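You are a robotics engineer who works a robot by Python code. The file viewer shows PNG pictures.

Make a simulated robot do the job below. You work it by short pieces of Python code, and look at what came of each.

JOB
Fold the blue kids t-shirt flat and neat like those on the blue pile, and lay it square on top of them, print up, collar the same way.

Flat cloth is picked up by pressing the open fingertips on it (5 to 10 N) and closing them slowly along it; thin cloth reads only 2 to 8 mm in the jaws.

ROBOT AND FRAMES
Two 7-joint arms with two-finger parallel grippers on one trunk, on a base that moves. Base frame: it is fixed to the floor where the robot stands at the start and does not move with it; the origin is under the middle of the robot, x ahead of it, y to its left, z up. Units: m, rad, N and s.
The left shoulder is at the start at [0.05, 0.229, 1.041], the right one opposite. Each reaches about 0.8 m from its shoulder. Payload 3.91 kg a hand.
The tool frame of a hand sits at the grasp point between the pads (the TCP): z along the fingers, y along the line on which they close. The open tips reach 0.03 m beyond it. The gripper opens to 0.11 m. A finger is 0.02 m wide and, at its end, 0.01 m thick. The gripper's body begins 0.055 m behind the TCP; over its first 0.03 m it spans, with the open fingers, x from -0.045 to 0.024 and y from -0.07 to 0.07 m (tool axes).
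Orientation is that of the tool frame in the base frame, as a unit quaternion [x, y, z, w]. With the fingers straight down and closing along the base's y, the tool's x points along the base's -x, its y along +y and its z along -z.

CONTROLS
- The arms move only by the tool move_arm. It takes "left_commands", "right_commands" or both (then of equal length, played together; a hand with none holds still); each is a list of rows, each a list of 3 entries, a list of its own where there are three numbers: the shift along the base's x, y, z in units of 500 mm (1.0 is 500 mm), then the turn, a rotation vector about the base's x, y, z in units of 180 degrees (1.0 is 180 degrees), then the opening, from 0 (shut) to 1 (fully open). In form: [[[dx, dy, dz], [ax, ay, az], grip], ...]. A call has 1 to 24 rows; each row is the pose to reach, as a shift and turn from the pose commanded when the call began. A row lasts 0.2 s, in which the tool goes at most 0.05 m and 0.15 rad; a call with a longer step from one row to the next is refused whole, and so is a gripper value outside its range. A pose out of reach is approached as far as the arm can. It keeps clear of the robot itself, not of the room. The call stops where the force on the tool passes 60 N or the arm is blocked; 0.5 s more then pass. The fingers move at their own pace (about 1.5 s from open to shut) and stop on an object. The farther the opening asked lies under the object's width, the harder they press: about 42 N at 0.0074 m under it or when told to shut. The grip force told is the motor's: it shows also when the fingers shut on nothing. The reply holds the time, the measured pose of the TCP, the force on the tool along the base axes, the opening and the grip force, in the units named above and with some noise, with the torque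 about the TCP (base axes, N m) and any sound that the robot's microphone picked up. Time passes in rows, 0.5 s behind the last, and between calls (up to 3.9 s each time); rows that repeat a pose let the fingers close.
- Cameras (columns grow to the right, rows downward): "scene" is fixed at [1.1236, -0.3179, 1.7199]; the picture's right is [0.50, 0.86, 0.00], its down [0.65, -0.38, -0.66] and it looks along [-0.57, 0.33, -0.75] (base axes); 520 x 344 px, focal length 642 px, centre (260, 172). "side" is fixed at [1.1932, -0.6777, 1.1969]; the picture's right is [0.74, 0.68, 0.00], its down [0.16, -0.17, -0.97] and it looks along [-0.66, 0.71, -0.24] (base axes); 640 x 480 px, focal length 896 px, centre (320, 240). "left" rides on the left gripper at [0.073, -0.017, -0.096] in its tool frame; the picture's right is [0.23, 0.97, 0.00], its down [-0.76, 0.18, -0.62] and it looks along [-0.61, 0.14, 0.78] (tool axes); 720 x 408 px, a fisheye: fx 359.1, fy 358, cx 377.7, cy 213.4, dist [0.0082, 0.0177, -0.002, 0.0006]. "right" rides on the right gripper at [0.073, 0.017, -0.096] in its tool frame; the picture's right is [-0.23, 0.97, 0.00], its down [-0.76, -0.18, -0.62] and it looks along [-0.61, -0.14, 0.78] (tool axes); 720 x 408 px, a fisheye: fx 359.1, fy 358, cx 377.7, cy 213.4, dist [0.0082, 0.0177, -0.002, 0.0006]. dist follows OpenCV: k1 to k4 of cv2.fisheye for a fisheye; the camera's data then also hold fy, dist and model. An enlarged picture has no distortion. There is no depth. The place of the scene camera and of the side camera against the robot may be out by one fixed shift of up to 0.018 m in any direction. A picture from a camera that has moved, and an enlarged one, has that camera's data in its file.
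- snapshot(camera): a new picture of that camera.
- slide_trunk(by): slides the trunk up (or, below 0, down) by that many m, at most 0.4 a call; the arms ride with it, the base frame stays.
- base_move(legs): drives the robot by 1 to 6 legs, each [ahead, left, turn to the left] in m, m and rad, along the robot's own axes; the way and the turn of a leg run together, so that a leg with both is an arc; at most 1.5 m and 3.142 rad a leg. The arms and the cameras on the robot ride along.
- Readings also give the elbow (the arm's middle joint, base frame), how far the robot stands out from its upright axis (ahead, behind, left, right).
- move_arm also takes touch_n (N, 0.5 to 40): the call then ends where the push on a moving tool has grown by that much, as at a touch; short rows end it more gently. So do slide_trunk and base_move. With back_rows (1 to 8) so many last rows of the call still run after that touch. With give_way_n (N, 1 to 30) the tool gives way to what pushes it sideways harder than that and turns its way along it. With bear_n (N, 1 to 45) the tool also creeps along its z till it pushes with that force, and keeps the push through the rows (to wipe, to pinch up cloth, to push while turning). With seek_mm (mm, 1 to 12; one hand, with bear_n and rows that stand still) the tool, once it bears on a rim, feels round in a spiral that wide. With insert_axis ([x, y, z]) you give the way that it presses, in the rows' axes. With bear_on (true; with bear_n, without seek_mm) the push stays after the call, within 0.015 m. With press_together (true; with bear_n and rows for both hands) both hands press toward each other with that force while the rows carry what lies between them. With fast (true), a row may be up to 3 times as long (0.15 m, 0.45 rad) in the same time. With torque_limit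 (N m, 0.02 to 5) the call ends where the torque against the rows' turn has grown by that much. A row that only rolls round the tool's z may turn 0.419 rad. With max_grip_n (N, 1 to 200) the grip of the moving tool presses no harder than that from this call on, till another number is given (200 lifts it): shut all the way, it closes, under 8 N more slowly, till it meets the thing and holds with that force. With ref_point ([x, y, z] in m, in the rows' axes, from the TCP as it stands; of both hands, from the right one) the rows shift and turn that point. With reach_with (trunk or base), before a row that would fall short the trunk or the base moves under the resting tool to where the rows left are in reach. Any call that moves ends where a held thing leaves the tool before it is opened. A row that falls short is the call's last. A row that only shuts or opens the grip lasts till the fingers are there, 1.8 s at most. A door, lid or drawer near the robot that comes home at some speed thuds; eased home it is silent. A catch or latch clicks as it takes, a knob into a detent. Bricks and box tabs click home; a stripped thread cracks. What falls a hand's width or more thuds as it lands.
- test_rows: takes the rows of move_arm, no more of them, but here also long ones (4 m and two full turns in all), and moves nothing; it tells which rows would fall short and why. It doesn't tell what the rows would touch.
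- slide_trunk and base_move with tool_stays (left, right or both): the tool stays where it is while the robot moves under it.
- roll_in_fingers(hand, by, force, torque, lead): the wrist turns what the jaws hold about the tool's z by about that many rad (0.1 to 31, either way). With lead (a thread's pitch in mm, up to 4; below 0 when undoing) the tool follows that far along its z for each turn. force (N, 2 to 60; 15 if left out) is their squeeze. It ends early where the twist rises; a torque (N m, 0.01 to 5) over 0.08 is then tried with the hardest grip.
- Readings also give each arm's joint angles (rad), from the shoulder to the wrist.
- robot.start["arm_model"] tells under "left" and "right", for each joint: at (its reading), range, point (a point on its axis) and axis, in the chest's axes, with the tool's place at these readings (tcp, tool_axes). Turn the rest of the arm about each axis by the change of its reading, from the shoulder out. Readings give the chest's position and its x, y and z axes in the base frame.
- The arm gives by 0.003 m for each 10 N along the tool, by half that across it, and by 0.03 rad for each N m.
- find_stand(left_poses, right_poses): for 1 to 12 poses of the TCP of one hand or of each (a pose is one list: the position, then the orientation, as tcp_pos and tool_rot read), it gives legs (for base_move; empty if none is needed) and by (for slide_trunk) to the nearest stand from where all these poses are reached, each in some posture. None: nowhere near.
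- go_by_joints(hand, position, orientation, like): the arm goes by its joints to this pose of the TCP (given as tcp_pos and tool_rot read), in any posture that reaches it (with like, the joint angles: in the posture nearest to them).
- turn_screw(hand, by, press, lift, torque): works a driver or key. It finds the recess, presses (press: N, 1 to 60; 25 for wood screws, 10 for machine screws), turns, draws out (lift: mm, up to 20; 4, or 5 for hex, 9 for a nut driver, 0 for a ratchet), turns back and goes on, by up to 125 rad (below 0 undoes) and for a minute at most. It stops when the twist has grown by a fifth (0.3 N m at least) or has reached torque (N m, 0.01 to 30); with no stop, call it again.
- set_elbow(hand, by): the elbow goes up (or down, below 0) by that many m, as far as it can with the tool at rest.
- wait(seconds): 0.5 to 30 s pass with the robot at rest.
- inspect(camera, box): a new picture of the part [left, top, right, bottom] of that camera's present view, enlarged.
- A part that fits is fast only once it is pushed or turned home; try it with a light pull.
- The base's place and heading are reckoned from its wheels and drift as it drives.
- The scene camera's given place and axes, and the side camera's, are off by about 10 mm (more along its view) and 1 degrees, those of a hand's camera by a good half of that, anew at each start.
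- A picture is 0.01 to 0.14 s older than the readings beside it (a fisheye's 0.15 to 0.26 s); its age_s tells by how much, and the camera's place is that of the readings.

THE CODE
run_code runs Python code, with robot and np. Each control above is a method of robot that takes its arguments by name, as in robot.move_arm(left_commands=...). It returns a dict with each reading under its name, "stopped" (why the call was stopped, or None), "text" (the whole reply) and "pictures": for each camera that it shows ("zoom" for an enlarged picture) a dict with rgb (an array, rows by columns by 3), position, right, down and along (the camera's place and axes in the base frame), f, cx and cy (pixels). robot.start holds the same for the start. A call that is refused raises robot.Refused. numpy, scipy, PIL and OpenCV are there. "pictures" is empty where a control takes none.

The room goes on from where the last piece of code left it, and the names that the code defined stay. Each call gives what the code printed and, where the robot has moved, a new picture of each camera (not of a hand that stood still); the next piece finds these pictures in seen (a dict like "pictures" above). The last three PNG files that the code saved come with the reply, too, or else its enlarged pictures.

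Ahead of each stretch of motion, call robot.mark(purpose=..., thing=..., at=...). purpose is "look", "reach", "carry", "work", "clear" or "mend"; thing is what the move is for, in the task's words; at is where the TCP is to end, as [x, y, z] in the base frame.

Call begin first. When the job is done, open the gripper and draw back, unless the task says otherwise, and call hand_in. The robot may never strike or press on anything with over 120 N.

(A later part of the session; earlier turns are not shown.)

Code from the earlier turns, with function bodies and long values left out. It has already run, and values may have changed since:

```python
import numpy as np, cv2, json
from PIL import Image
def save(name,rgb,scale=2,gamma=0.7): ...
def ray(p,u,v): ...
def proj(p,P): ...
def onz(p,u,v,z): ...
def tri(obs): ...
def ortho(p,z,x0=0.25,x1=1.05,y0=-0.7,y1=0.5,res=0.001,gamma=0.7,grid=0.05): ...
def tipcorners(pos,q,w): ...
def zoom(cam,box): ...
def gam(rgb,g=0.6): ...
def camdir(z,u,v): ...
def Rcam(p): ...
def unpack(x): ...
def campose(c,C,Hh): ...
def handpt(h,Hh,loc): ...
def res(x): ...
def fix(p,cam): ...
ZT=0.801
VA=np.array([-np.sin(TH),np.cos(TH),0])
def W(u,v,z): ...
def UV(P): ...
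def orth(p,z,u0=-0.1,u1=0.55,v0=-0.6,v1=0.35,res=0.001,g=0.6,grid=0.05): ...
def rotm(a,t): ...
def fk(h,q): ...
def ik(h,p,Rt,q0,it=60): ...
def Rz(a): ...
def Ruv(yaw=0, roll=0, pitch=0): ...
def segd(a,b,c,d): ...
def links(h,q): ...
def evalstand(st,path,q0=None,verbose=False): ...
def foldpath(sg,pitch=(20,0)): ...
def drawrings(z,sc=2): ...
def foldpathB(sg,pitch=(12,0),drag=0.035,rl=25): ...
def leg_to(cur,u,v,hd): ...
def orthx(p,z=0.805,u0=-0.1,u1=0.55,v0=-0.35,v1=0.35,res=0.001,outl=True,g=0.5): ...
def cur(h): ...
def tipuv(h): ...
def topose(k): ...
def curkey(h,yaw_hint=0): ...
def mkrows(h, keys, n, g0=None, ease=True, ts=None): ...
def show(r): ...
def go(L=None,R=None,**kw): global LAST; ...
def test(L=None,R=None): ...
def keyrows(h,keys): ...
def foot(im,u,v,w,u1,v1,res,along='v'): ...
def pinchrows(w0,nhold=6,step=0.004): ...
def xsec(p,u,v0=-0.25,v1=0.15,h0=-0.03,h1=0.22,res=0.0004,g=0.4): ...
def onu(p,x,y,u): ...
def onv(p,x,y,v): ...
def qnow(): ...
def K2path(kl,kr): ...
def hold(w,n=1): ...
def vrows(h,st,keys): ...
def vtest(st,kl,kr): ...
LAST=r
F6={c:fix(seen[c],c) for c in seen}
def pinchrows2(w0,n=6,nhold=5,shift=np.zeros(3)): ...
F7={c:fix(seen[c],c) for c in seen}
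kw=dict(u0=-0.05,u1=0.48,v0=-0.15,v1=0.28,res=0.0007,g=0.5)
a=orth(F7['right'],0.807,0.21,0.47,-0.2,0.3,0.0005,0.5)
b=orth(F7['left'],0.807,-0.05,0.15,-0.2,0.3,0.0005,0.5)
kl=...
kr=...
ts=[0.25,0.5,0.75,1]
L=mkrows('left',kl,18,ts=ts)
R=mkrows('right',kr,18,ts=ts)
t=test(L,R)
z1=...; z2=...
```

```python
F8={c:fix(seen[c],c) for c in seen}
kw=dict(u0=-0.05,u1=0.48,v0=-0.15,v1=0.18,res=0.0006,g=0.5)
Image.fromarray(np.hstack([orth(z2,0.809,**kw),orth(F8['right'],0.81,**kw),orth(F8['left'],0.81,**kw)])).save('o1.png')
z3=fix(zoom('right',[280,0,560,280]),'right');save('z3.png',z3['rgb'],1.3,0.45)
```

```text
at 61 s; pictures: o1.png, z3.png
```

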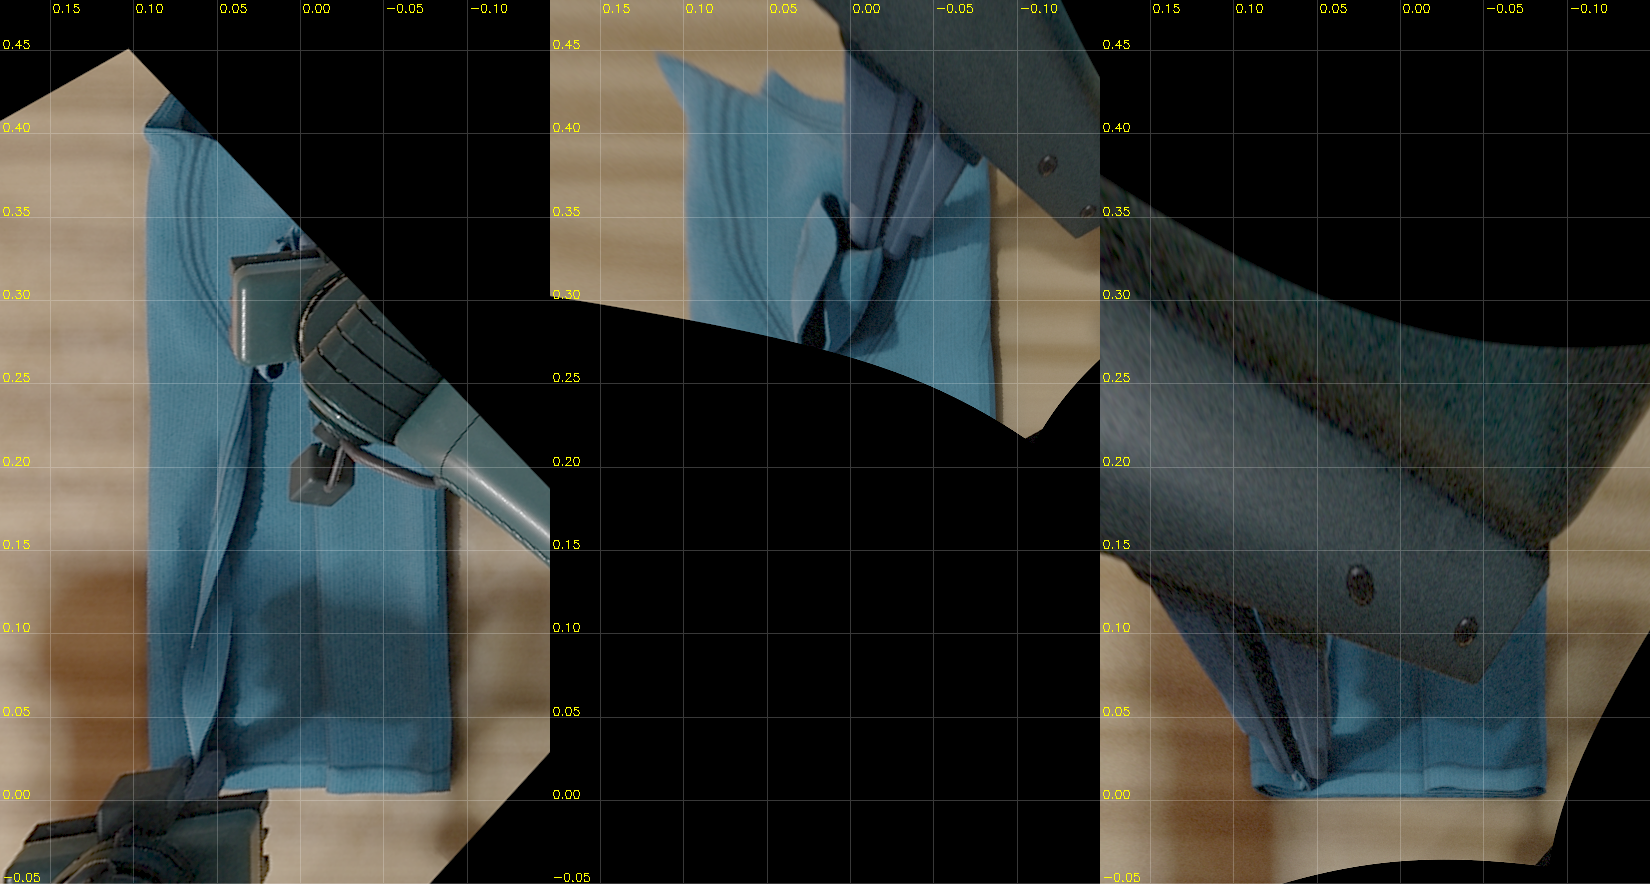

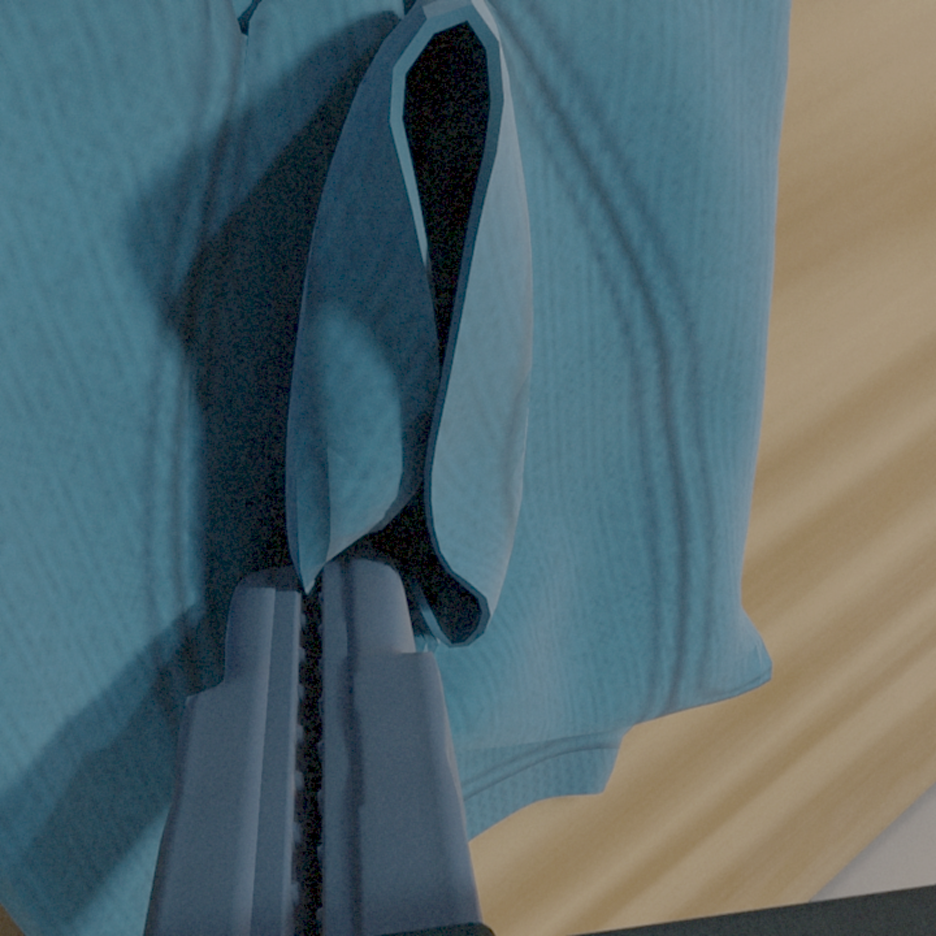

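```python
kl=[[0.022,0.046,0.045,0,-17,0,0.022],[0.02,0.06,0.10,-10,-4,0,0.035]]
kr=[[0.330,-0.048,0.042,0,-38,6,0.02],[0.30,-0.09,0.10,-5,-22,4,0.035]]
ts=[0.45,1]
L=hold(0.018)+mkrows('left',kl,8,g0=0.018,ts=ts);R=hold(0.014)+mkrows('right',kr,8,g0=0.014,ts=ts)
t=test(L,R)
if 'every row is in reach' in t:
    robot.mark(purpose='clear',thing='t-shirt, second side fold',at=topose(kr[-1])[0].tolist())
    r=go(L,R)
    z2=fix(zoom('scene',[190,150,500,344]),'scene');save('z2.png',z2['rgb'],2.4,0.55)
    z3=fix(zoom('side',[240,290,640,480]),'side');save('z3.png',z3['rgb'],2,0.6)
```

```text
every row is in reach
stopped None clock 63.6
left [  0.0201   0.0591   0.1003 -10.0293  -4.2008   0.1476] F [-0.1, -0.3, 0.0] w 0.0358 g 0.1 q [1.953, 0.138, -1.607, 2.004, 1.916, -1.504, 1.326]
right [  0.2997  -0.0893   0.1002  -4.8208 -22.2749   3.9057] F [0.1, 0.2, 0.2] w 0.0352 g 0.0 q [1.88, 1.086, -1.772, 1.735, -1.253, 1.26, -2.091]
chest [0.2664, -0.0585, 1.0407] [0.2645, -0.0634, 0.609]
["left joints allow a turn about the tool's z of: [4.363, -2.269]", "right joints allow a turn about the tool's z of: [5.236, -0.873]"]
at 64 s; pictures: scene, right, left, side, z2.png, z3.png
```

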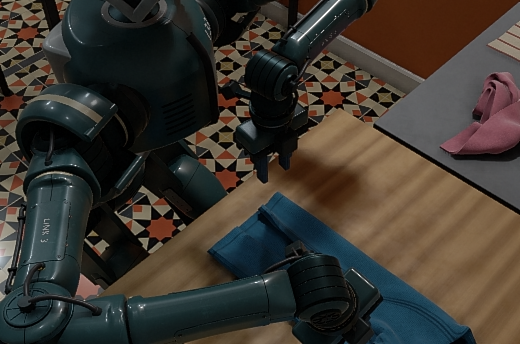

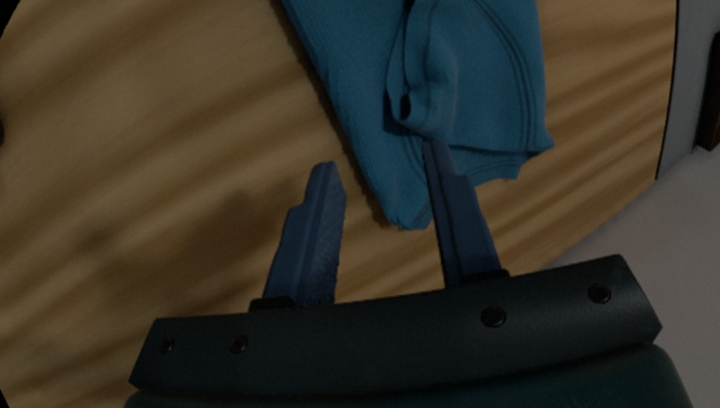

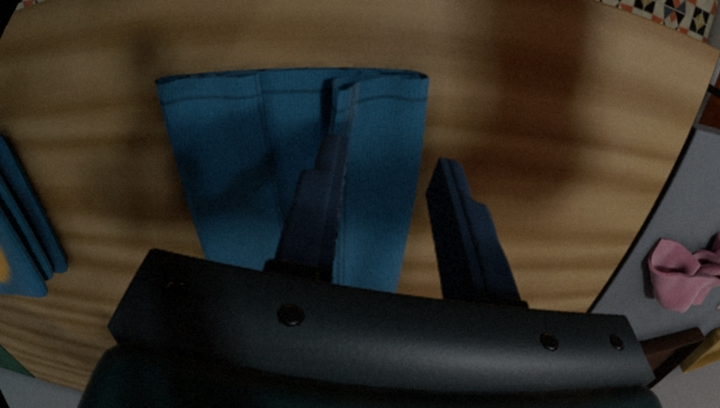

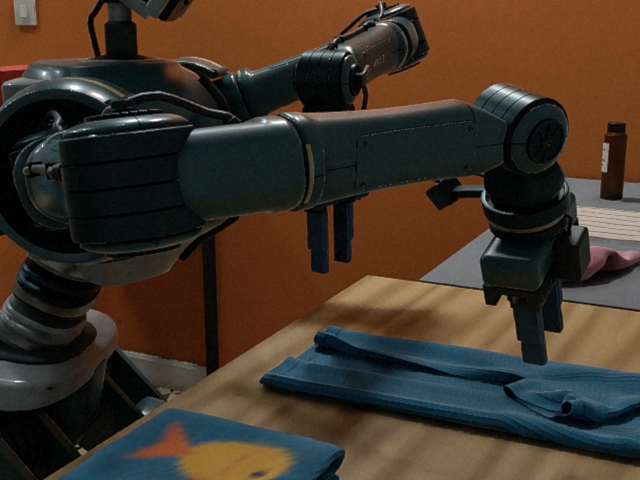

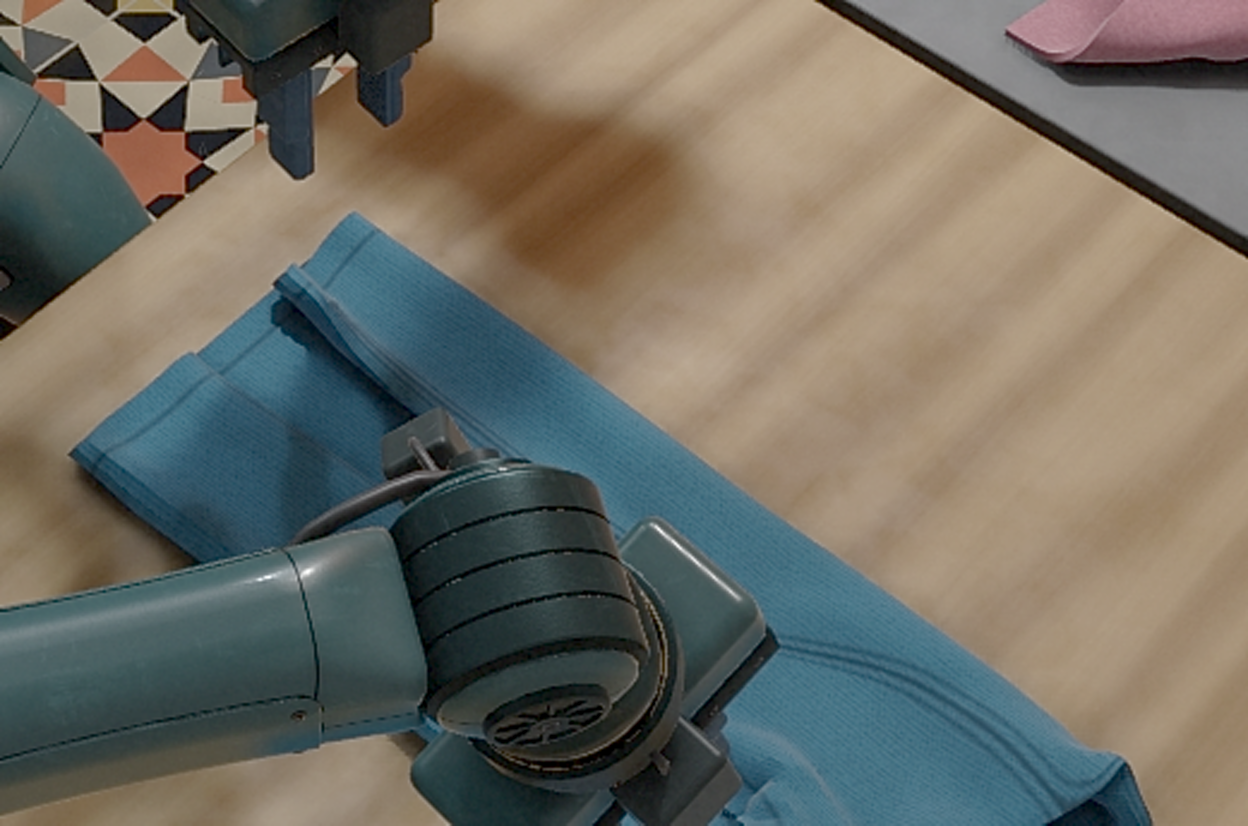

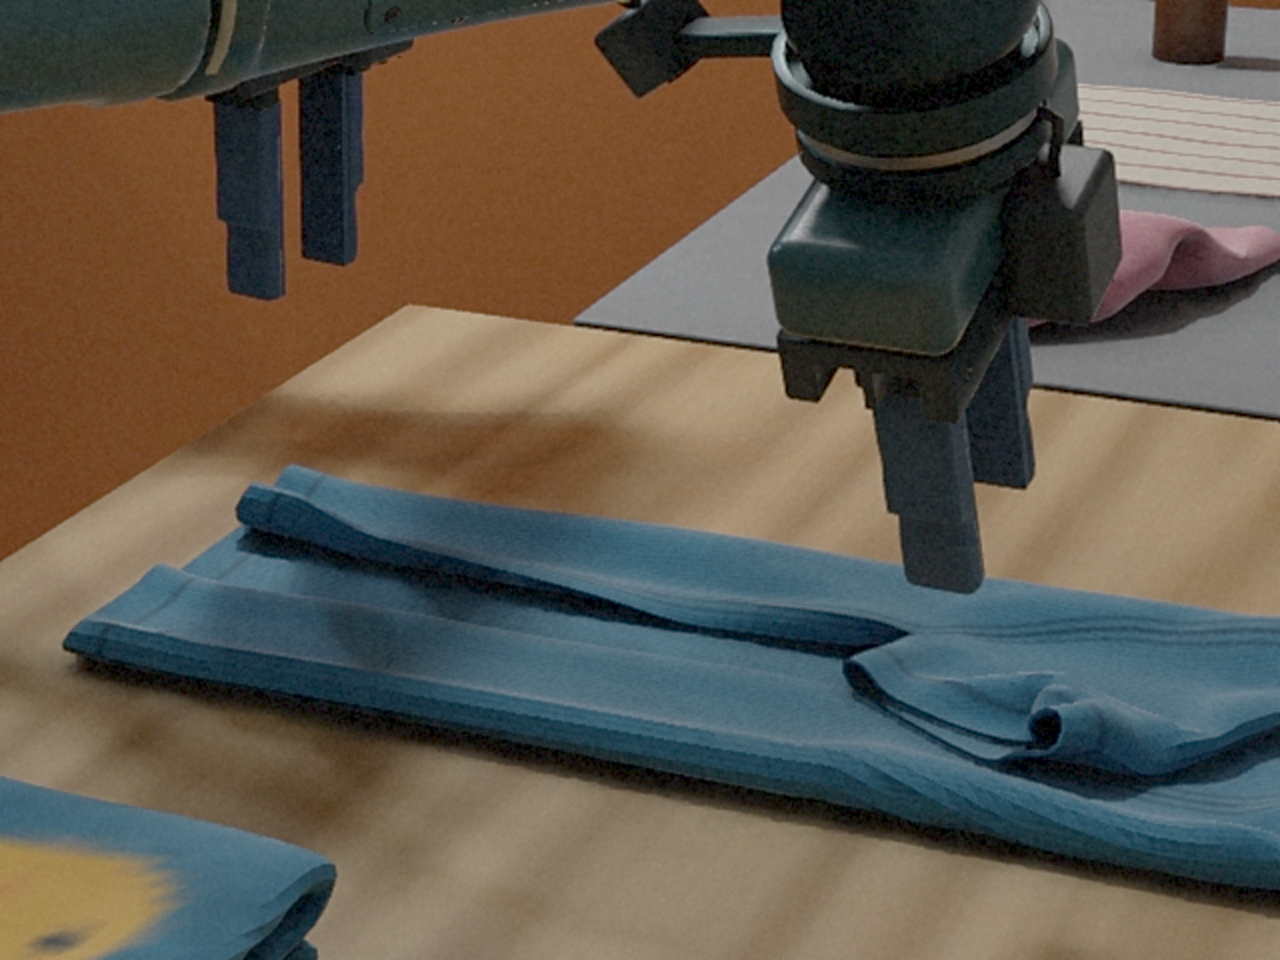

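```python
F9={c:fix(seen[c],c) for c in seen}
za=fix(zoom('right',[360,10,500,150]),'right');save('za.png',za['rgb'],1.4,0.45)
zb=fix(zoom('left',[300,50,390,130]),'left');save('zb.png',zb['rgb'],1.2,0.4)
zc=fix(zoom('side',[490,360,630,440]),'side');save('zc.png',zc['rgb'],2,0.55)
print(curkey('left'),curkey('right'))
```

```text
[np.float64(0.020131181479401277), np.float64(0.05907321754310601), np.float64(0.1002806957231267), np.float64(-10.029279519126275), np.float64(-4.200802968906124), np.float64(0.1475760503628226)] [np.float64(0.2997316032866321), np.float64(-0.08930800515351436), np.float64(0.10020319621928908), np.float64(-4.820790688984862), np.float64(-22.27488655234666), np.float64(3.9056803793808146)]
at 64 s; pictures: za.png, zb.png, zc.png
```

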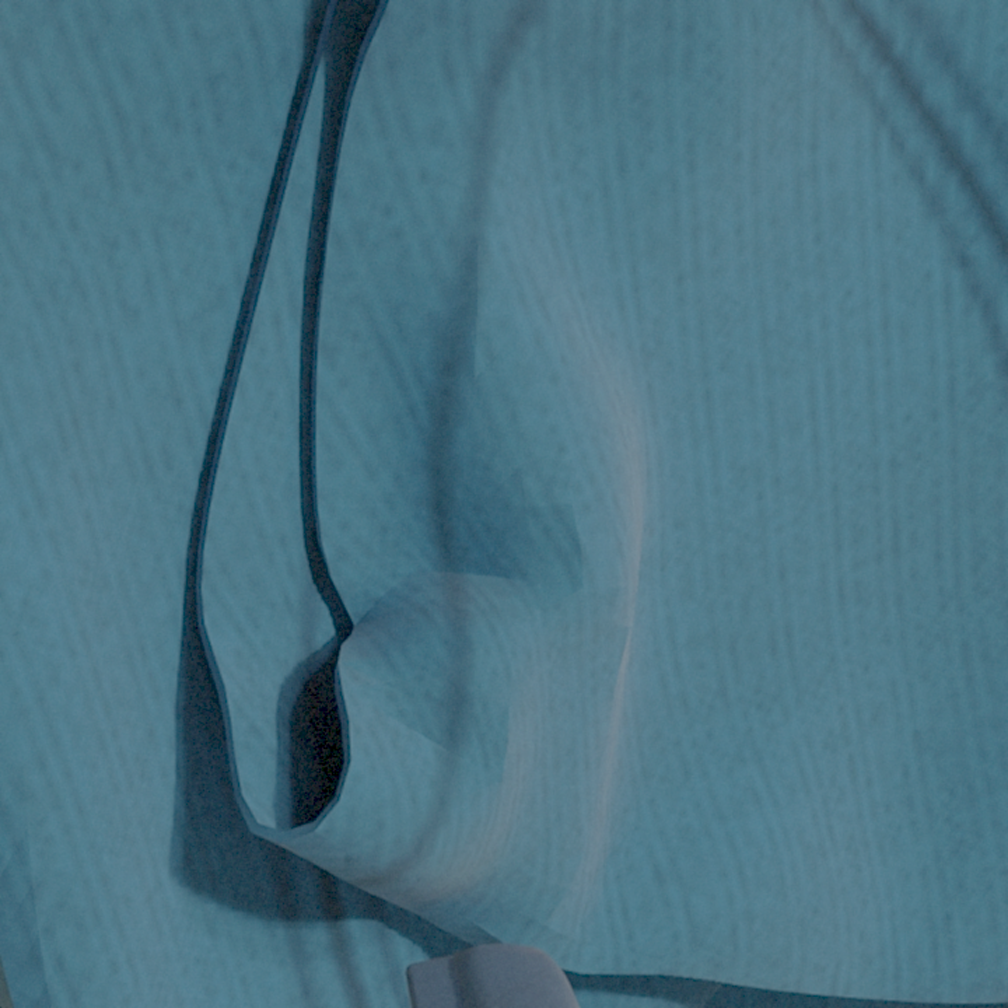

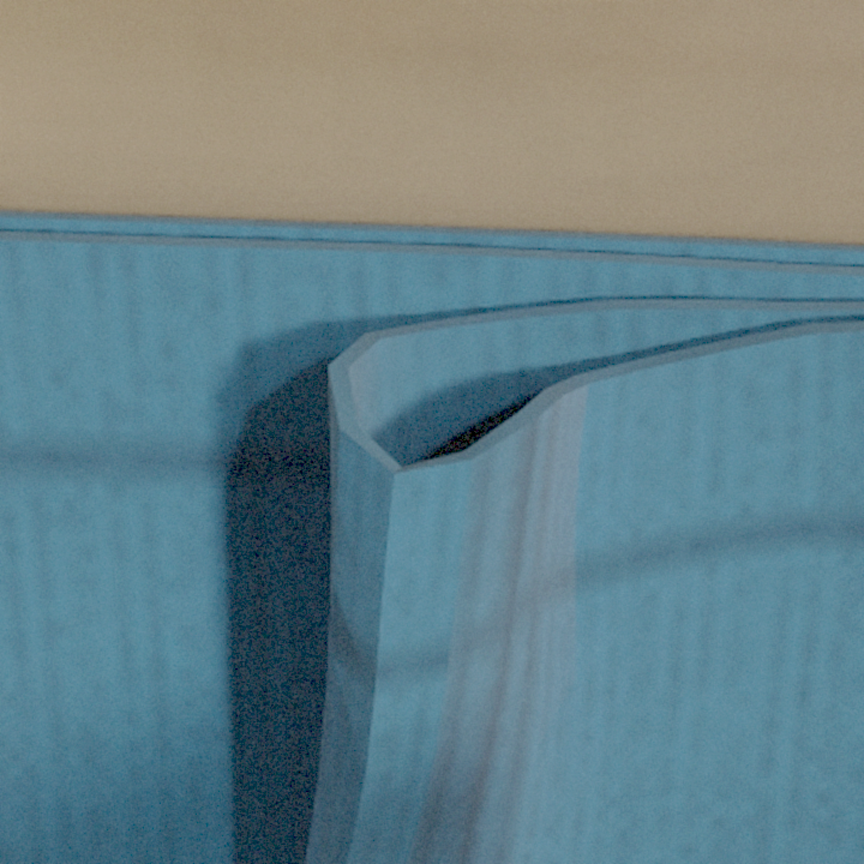

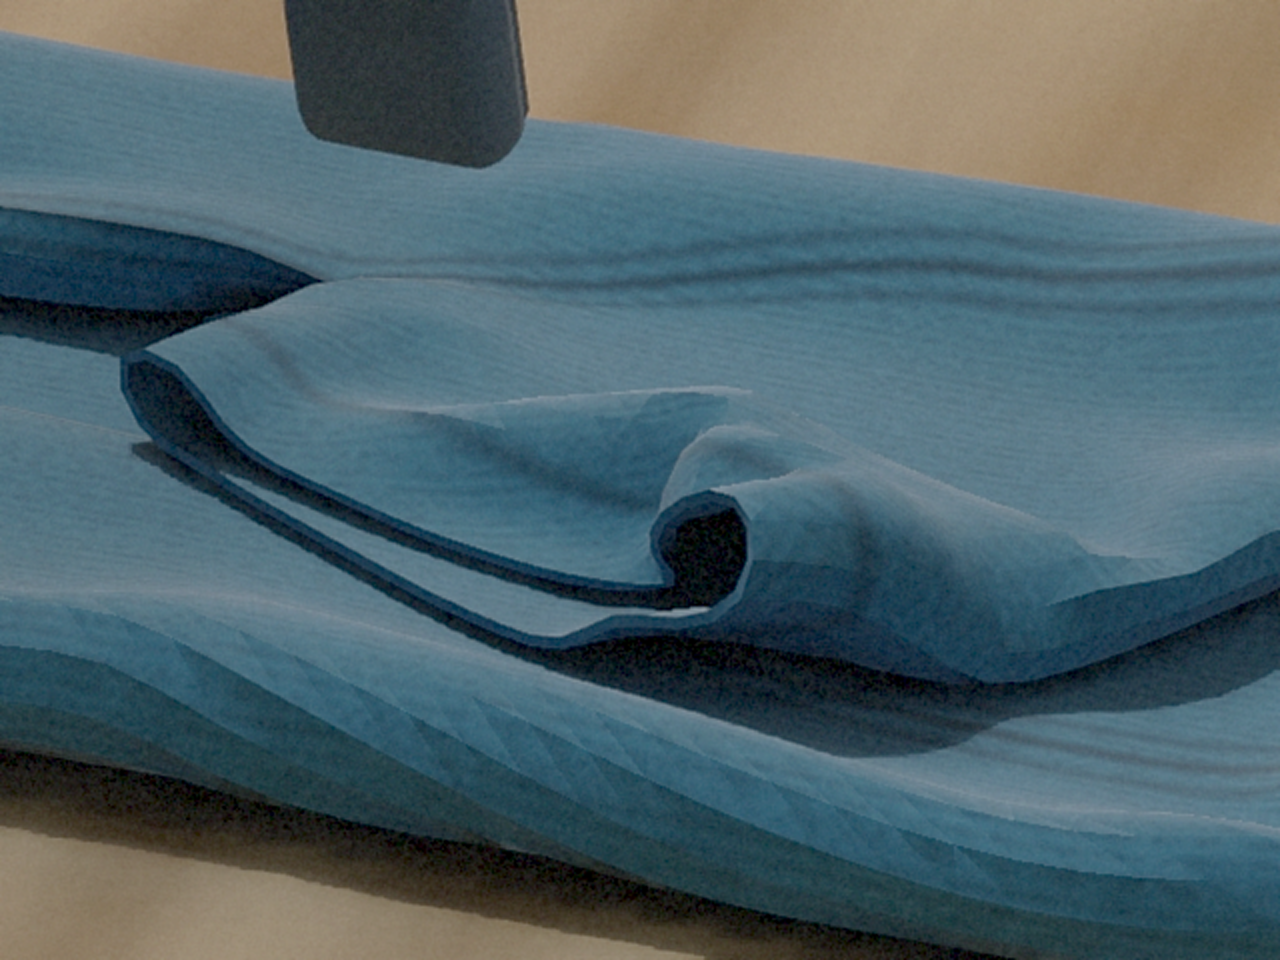

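```python
for nm,o in (('cuff top',[(za,347/1.4,745/1.4),(zc,712/2,492/2)]),('cuff dip',[(za,350/1.4,630/1.4),(zc,675/2,590/2)]),('ridge',[(za,630/1.4,560/1.4),(zc,745/2,392/2)]),('corner',[(za,255/1.4,830/1.4),(zc,712/2,612/2)])):
    X,e=tri(o);print(nm,UV(X)-[0,0,ZT],e)
X,e=tri([(zb,398/1.2,470/1.2),(z3,252/2,485/2),(z2,292/2.4,265/2.4)]);print('hem loop',UV(X)-[0,0,ZT],e)
kw=dict(u0=0.22,u1=0.46,v0=-0.12,v1=0.12,res=0.0004,g=0.45)
Image.fromarray(np.hstack([orth(F9['right'],0.815,**kw),orth(F9['right'],0.835,**kw)])).save('o1.png')
```

```text
cuff top [ 0.3179 -0.0412  0.0286] [0.0024, 0.0024]
cuff dip [ 0.3134 -0.0317  0.0128] [0.002, 0.002]
ridge [ 0.3148 -0.0037  0.0248] [0.0016, 0.0016]
corner [ 0.3228 -0.0529  0.0221] [0.0, 0.0]
hem loop [0.014  0.0377 0.0255] [0.0009, 0.0008, 0.0015]
at 64 s; pictures: o1.png
```

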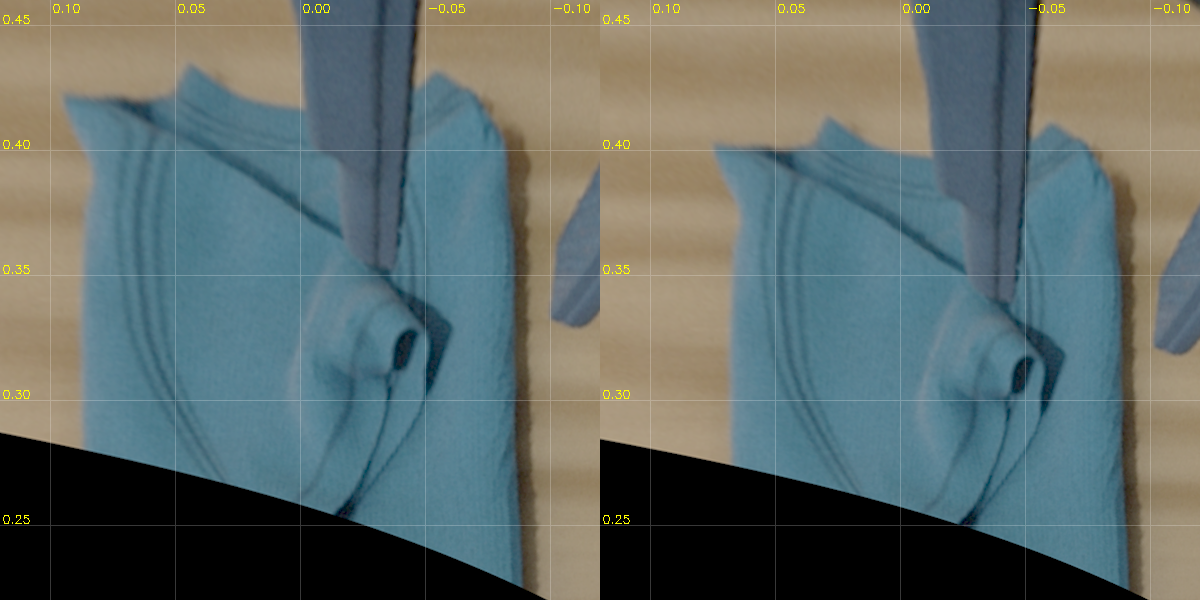

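```python
kl=[[0.026,0.048,0.036,-5,0,0,0.014],[0.026,0.033,0.0042,-5,0,0,0.014],[0.026,0.033,0.0042,-5,0,0,0.014],[0.026,0.036,0.06,-12,0,0,0.025]]
kr=[[0.317,-0.012,0.045,0,-3,0,0.014],[0.321,-0.024,0.0068,0,0,0,0.014],[0.321,-0.024,0.0068,0,0,0,0.014],[0.305,-0.034,0.065,-8,-3,0,0.025]]
ts=[0.33,0.58,0.72,1]
L=mkrows('left',kl,18,g0=0.03,ts=ts,ease=False);R=mkrows('right',kr,18,g0=0.03,ts=ts,ease=False)
t=test(L,R)
if 'every row is in reach' in t:
    robot.mark(purpose='work',thing='pat the sleeve and the side seam of the t-shirt flat',at=topose(kr[1])[0].tolist())
    r=go(L,R)
    z3=fix(zoom('side',[240,290,640,480]),'side');save('z3.png',z3['rgb'],2,0.6)
```

```text
every row is in reach
stopped None clock 67.7
left [  0.0267   0.0366   0.0599 -11.9869   0.0277   0.1112] F [-0.2, -0.3, 0.1] w 0.0252 g 0.0 q [1.871, 0.101, -1.672, 1.997, 1.815, -1.386, 1.312]
right [ 0.3054 -0.0343  0.065  -7.9647 -2.7864  0.1227] F [-0.3, 0.0, -0.1] w 0.025 g 0.2 q [1.861, 0.696, -1.861, 1.513, -1.323, 1.442, -1.894]
chest [0.2665, -0.0584, 1.0407] [0.2645, -0.0634, 0.609]
["left joints allow a turn about the tool's z of: [4.363, -2.269]", "right joints allow a turn about the tool's z of: [5.061, -1.047]"]
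at 68 s; pictures: scene, right, left, side, z3.png
```

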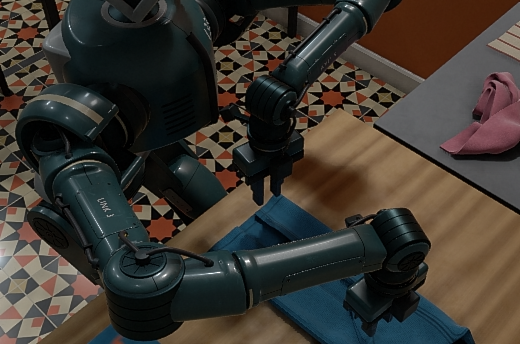

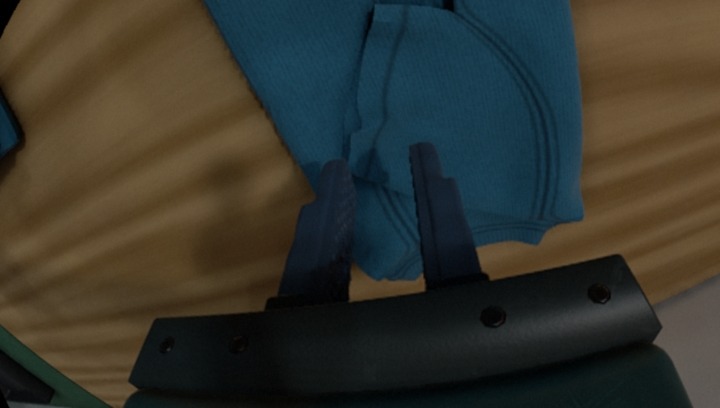

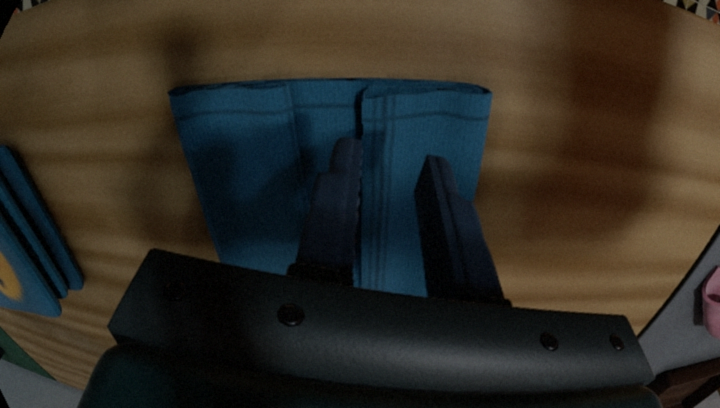

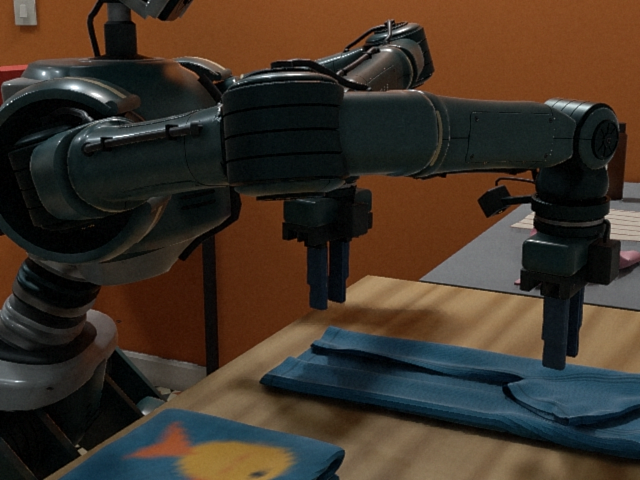

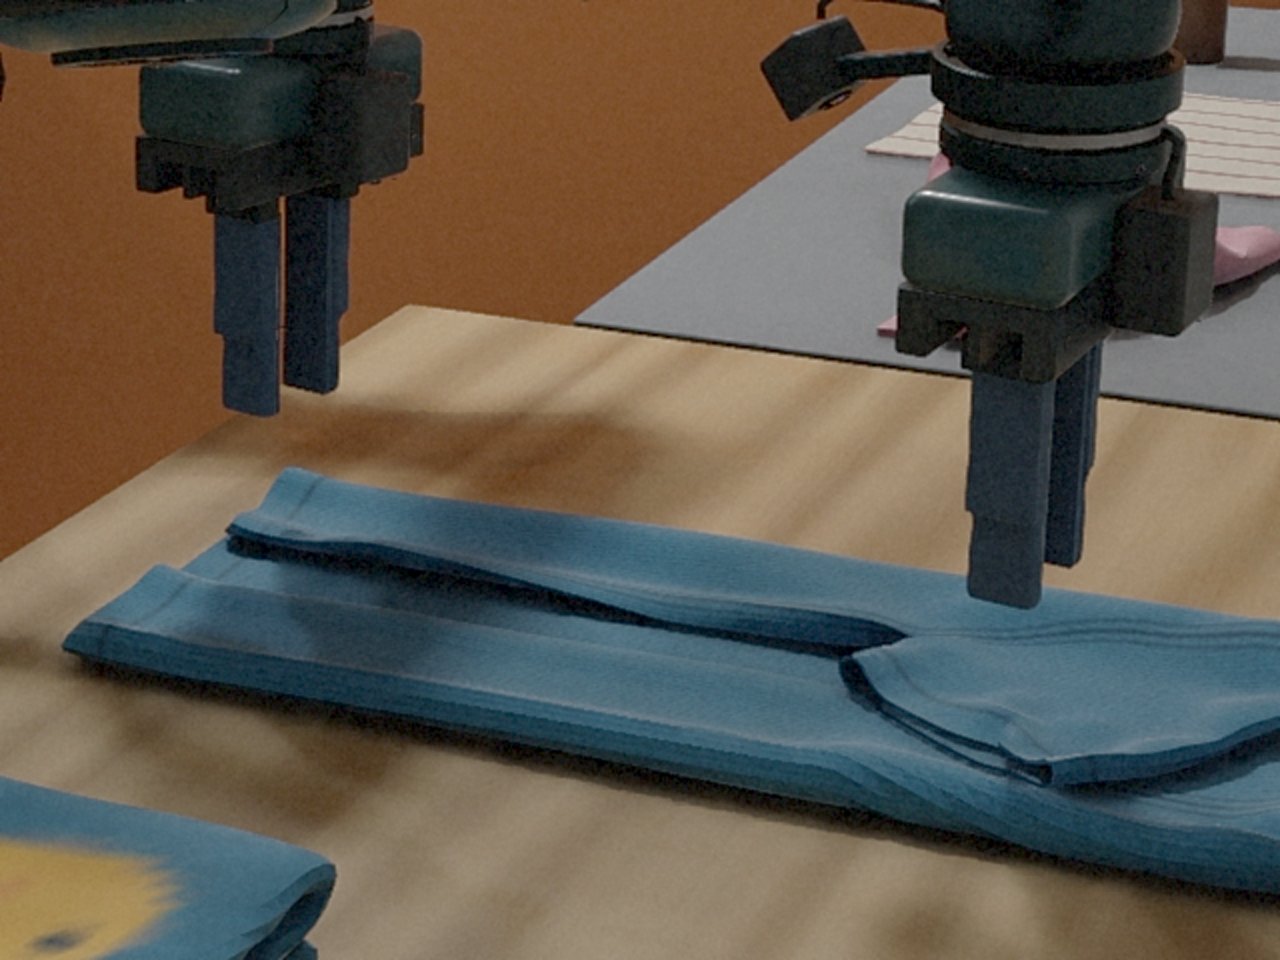

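```python
def hemkeys(yl,yr,ll,lr,pe=3):
    P=[(0.022,0.05,0),(0.022,0.005,0),(0.08,0.10,0),(0.2,0.17,0),(0.32,0.12,pe),(0.40,0.03,pe)]
    kl=[[0.02,0.075,0.08,yl/2,ll,0]]+[[u,0.072,h,yl,ll,p] for u,h,p in P]
    kr=[[0.16,-0.08,0.08,yr/2,-lr,0]]+[[u,-0.072,h,yr,-lr,p] for u,h,p in P]
    return kl,kr
for st in ((-0.235,0,0),(-0.225,0,0)):
  for a in ((-90,-90,0,0),(-90,-90,4,4),(-90,-90,7,7),(-90,90,0,0),(-90,90,4,4),(90,90,6,6)):
    kl,kr=hemkeys(*a);print(st,a,evalstand(st+(1.04,),K2path(kl,kr),qnow())[0],vtest(st,kl,kr)[:260])
```

```text
(-0.235, 0, 0) (-90, -90, 0, 0) [0.    0.598 0.119 0.144 0.266] every row is in reach
(-0.235, 0, 0) (-90, -90, 4, 4) [0.    0.65  0.087 0.157 0.268] every row is in reach
(-0.235, 0, 0) (-90, -90, 7, 7) [0.    0.683 0.065 0.166 0.27 ] every row is in reach
(-0.235, 0, 0) (-90, 90, 0, 0) [0.348 0.598 0.03  0.143 0.266] right hand would fall short: row 5, 6, 7 (row 5: joint 6, 7 at its end (1 is at the shoulder); short by 0.123 m and 0.017 rad; another posture of the arm reaches the last pose; with reach_with the robot looks for a place from which the rows are in reach)
(-0.235, 0, 0) (-90, 90, 4, 4) [0.348 0.65  0.03  0.156 0.268] right hand would fall short: row 5, 6, 7 (row 5: joint 6, 7 at its end (1 is at the shoulder); short by 0.132 m and 0.017 rad; another posture of the arm reaches the last pose; with reach_with the robot looks for a place from which the rows are in reach)
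(-0.235, 0, 0) (90, 90, 6, 6) [0.348 0.673 0.03  0.163 0.269] right hand would fall short: row 5, 6, 7 (row 5: joint 6, 7 at its end (1 is at the shoulder); short by 0.137 m and 0.0 rad; another posture of the arm reaches the last pose; with reach_with the robot looks for a place from which the rows are in reach)
(-0.225, 0, 0) (-90, -90, 0, 0) [0.    0.719 0.091 0.144 0.256] every row is in reach
(-0.225, 0, 0) (-90, -90, 4, 4) [0.    0.762 0.058 0.157 0.259] every row is in reach
(-0.225, 0, 0) (-90, -90, 7, 7) [0.    0.79  0.035 0.166 0.26 ] every row is in reach
(-0.225, 0, 0) (-90, 90, 0, 0) [0.329 0.719 0.03  0.142 0.256] right hand would fall short: row 5, 6, 7 (row 5: joint 6, 7 at its end (1 is at the shoulder); short by 0.11 m and 0.017 rad; another posture of the arm reaches the last pose; with reach_with the robot looks for a place from which the rows are in reach)
(-0.225, 0, 0) (-90, 90, 4, 4) [0.33  0.762 0.03  0.156 0.259] right hand would fall short: row 5, 6, 7 (row 5: joint 6, 7 at its end (1 is at the shoulder); short by 0.119 m and 0.0 rad; another posture of the arm reaches the last pose; with reach_with the robot looks for a place from which the rows are in reach)
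(-0.225, 0, 0) (90, 90, 6, 6) [0.331 0.782 0.03  0.163 0.26 ] right hand would fall short: row 5, 6, 7 (row 5: joint 6, 7 at its end (1 is at the shoulder); short by 0.123 m and 0.0 rad; another posture of the arm reaches the last pose; with reach_with the robot looks for a place from which the rows are in reach)
at 68 s; pictures: scene, side
```

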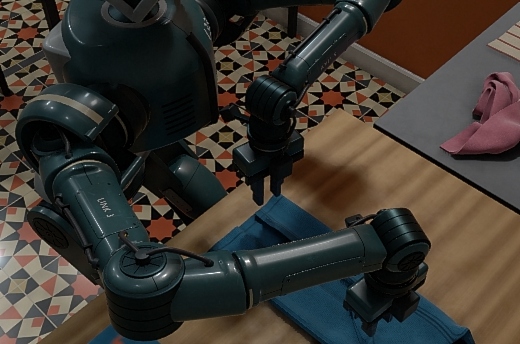

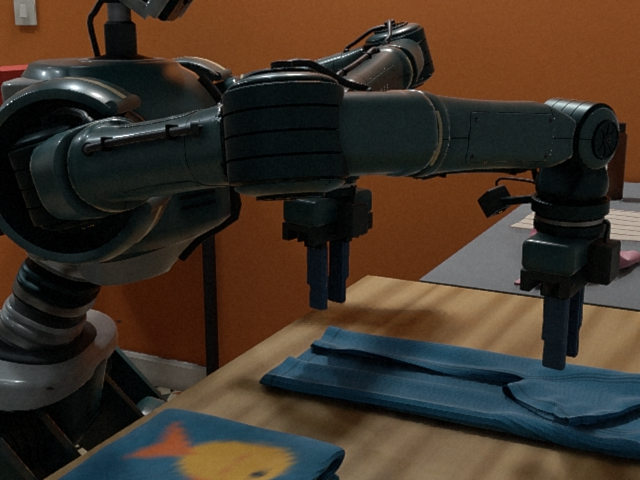

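```python
robot.mark(purpose='reach',thing='t-shirt, both corners of the hem',at=W(0.022,0.072,0.835).tolist())
leg=leg_to(LAST['robot x, y, heading'],-0.230,0.0,0);print(leg)
r=robot.base_move(legs=[leg]);LAST=r;show(r)
kl=[[0.03,0.045,0.065,-60,4,0,0.035],[0.022,0.076,0.05,-90,6,0,0.04]]
kr=[[0.16,-0.15,0.075,-58,-5,0,0.035],[0.022,-0.076,0.05,-90,-6,0,0.04]]
ts=[0.5,1]
L=mkrows('left',kl,13,g0=0.025,ts=ts);R=mkrows('right',kr,13,g0=0.025,ts=ts)
t=test(L,R)
if 'every row is in reach' in t:
    r=go(L,R)
```

```text
[0.03196311815160071, 0.008935332660533913, -0.32974731968090726]
stopped None clock 69.2
left [  0.0559  -0.0419   0.0597 -30.4775   0.0452   0.1053] F [-0.3, -0.3, 0.1] w 0.0252 g 0.0 q [1.871, 0.101, -1.672, 1.997, 1.815, -1.386, 1.314]
right [  0.2982  -0.1974   0.065  -26.5411  -2.6712   1.04  ] F [0.1, 0.0, -0.2] w 0.025 g 0.0 q [1.861, 0.695, -1.861, 1.511, -1.323, 1.442, -1.895]
chest [0.2912, -0.0374, 1.0407] [0.2887, -0.0374, 0.291]
every row is in reach
stopped None clock 72.3
left [  0.0221   0.076    0.0502 -90.1981   5.8966  -0.0198] F [0.1, -0.2, 0.3] w 0.0382 g 0.0 q [1.772, 0.59, -1.621, 2.45, 1.7, -1.382, 0.267]
right [  0.022   -0.0755   0.0499 -89.8749  -6.2149   0.0479] F [-0.3, -0.3, 0.1] w 0.04 g 0.1 q [2.04, 0.611, -1.866, 2.485, -1.368, 1.161, 0.23]
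chest [0.2913, -0.0375, 1.0405] [0.2888, -0.0374, 0.289]
["left joints allow a turn about the tool's z of: [3.142, -2.793]", "right joints allow a turn about the tool's z of: [3.84, -3.142]"]
at 72 s; pictures: scene, right, left, side
```

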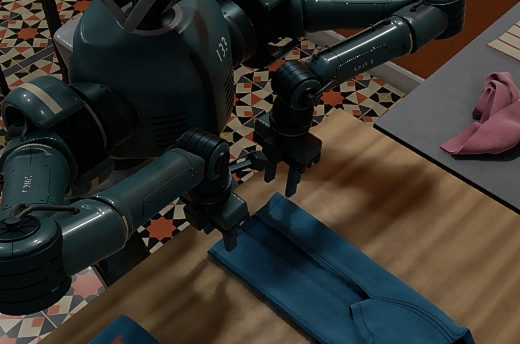

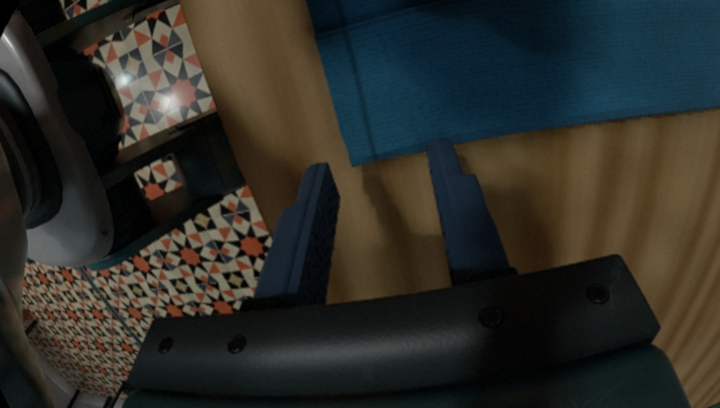

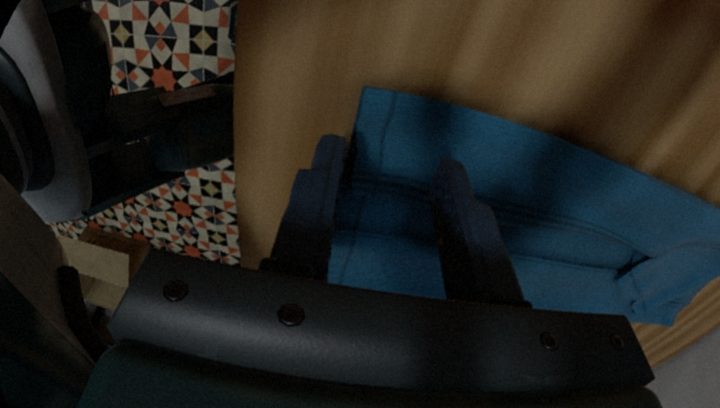

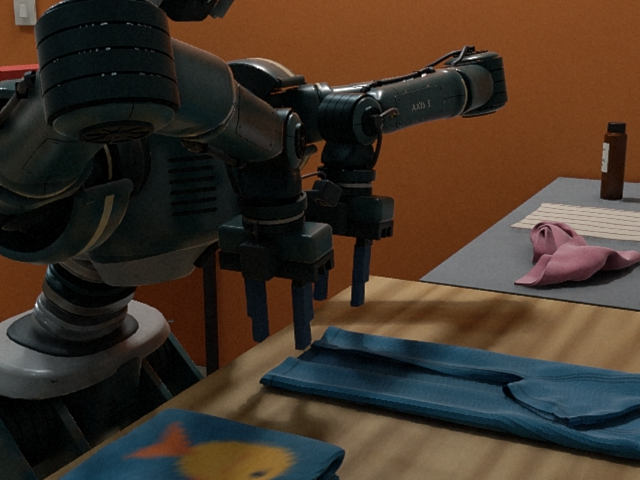

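```python
F10={c:fix(seen[c],c) for c in seen}
kw=dict(u0=-0.05,u1=0.46,v0=-0.13,v1=0.13,res=0.0005,g=0.45)
a=orth(F10['left'],0.81,**kw);b=orth(F10['right'],0.81,**kw);c=orth(F10['scene'],0.81,**kw)
for im in (a,b):
    for s in (-1,1): foot(im,0.022,s*0.074,0.04,0.46,0.13,0.0005,along='u')
Image.fromarray(np.hstack([a,b,c])).save('o1.png')
```

```text
at 72 s; pictures: o1.png
```

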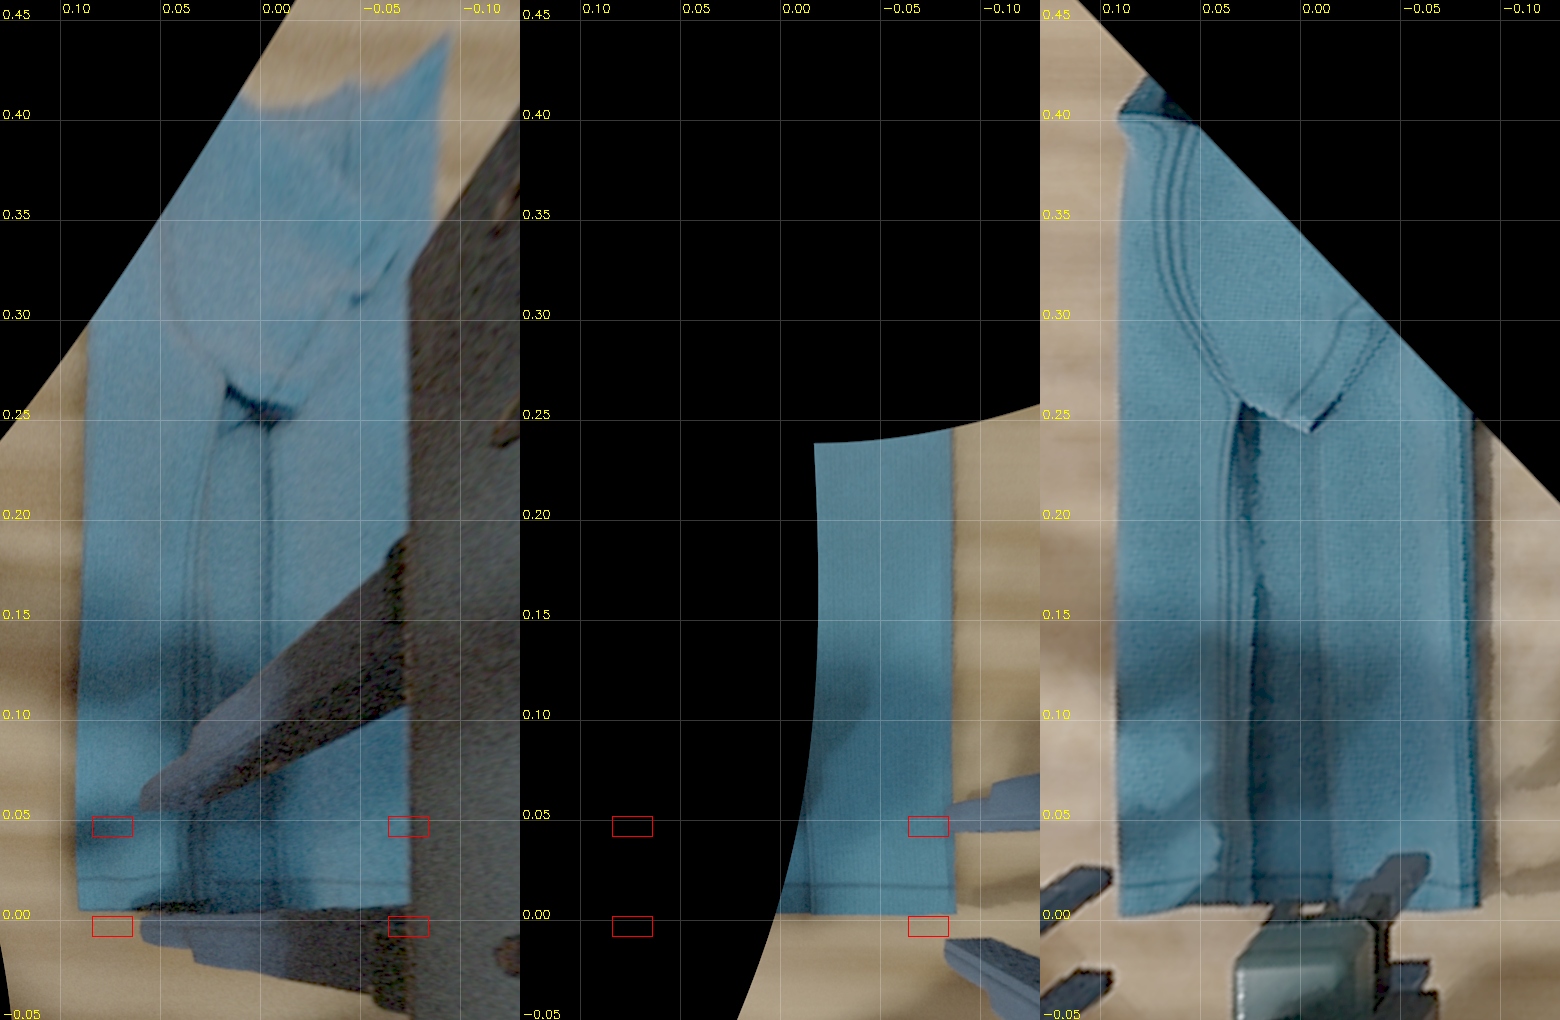

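```python
robot.mark(purpose='reach',thing='t-shirt, pinch both corners of the hem',at=W(0.03,0.076,0.835).tolist())
L=mkrows('left',[[0.030,0.076,0.014,-90,6,0,0.043]],3,g0=0.043);R=mkrows('right',[[0.029,-0.072,0.014,-90,-6,0,0.043]],3,g0=0.043)
t=test(L,R)
if 'every row is in reach' in t:
    r=go(L,R)
    PR=pinchrows2(0.043,n=7,nhold=6)
    r=go(PR,PR,bear_n=9)
    z1=zoom('left',[330,80,470,220]);save('z1.png',z1['rgb'],1.1,0.35)
    z2=zoom('right',[310,80,450,220]);save('z2.png',z2['rgb'],1.1,0.35)
    z3=fix(zoom('side',[230,300,400,420]),'side');save('z3.png',z3['rgb'],1.7,0.5)
```

```text
every row is in reach
stopped None clock 73.4
left [  0.0293   0.076    0.0132 -90.2811   5.8701  -0.1847] F [-0.4, -0.3, 0.4] w 0.0432 g 0.1 q [1.688, 0.586, -1.714, 2.433, 1.55, -1.347, 0.258]
right [  0.0288  -0.0725   0.014  -89.8985  -5.8701  -0.4088] F [-0.4, 0.2, 0.2] w 0.043 g 0.1 q [1.963, 0.565, -1.963, 2.457, -1.51, 1.107, 0.258]
chest [0.2911, -0.0374, 1.0417] [0.2888, -0.0374, 0.289]
["left joints allow a turn about the tool's z of: [3.142, -2.618]", "right joints allow a turn about the tool's z of: [3.491, -3.142]"]
stopped None clock 81.5
left [  0.0301   0.0745   0.0042 -89.6308   6.3999   0.1041] F [0.5, -0.7, 8.9] w 0.0074 g 17.2 q [1.662, 0.588, -1.731, 2.431, 1.504, -1.333, 0.272]
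right [  0.0283  -0.071    0.004  -90.1278  -6.0521   0.0389] F [0.1, -0.8, 8.5] w 0.0044 g 41.5 q [1.937, 0.55, -1.983, 2.457, -1.564, 1.096, 0.293]
chest [0.2907, -0.0377, 1.0417] [0.2888, -0.0374, 0.289]
["left joints allow a turn about the tool's z of: [3.142, -2.618]", "right joints allow a turn about the tool's z of: [2.618, -3.142]"]
at 82 s; pictures: scene, right, left, side, z1.png, z2.png, z3.png
```

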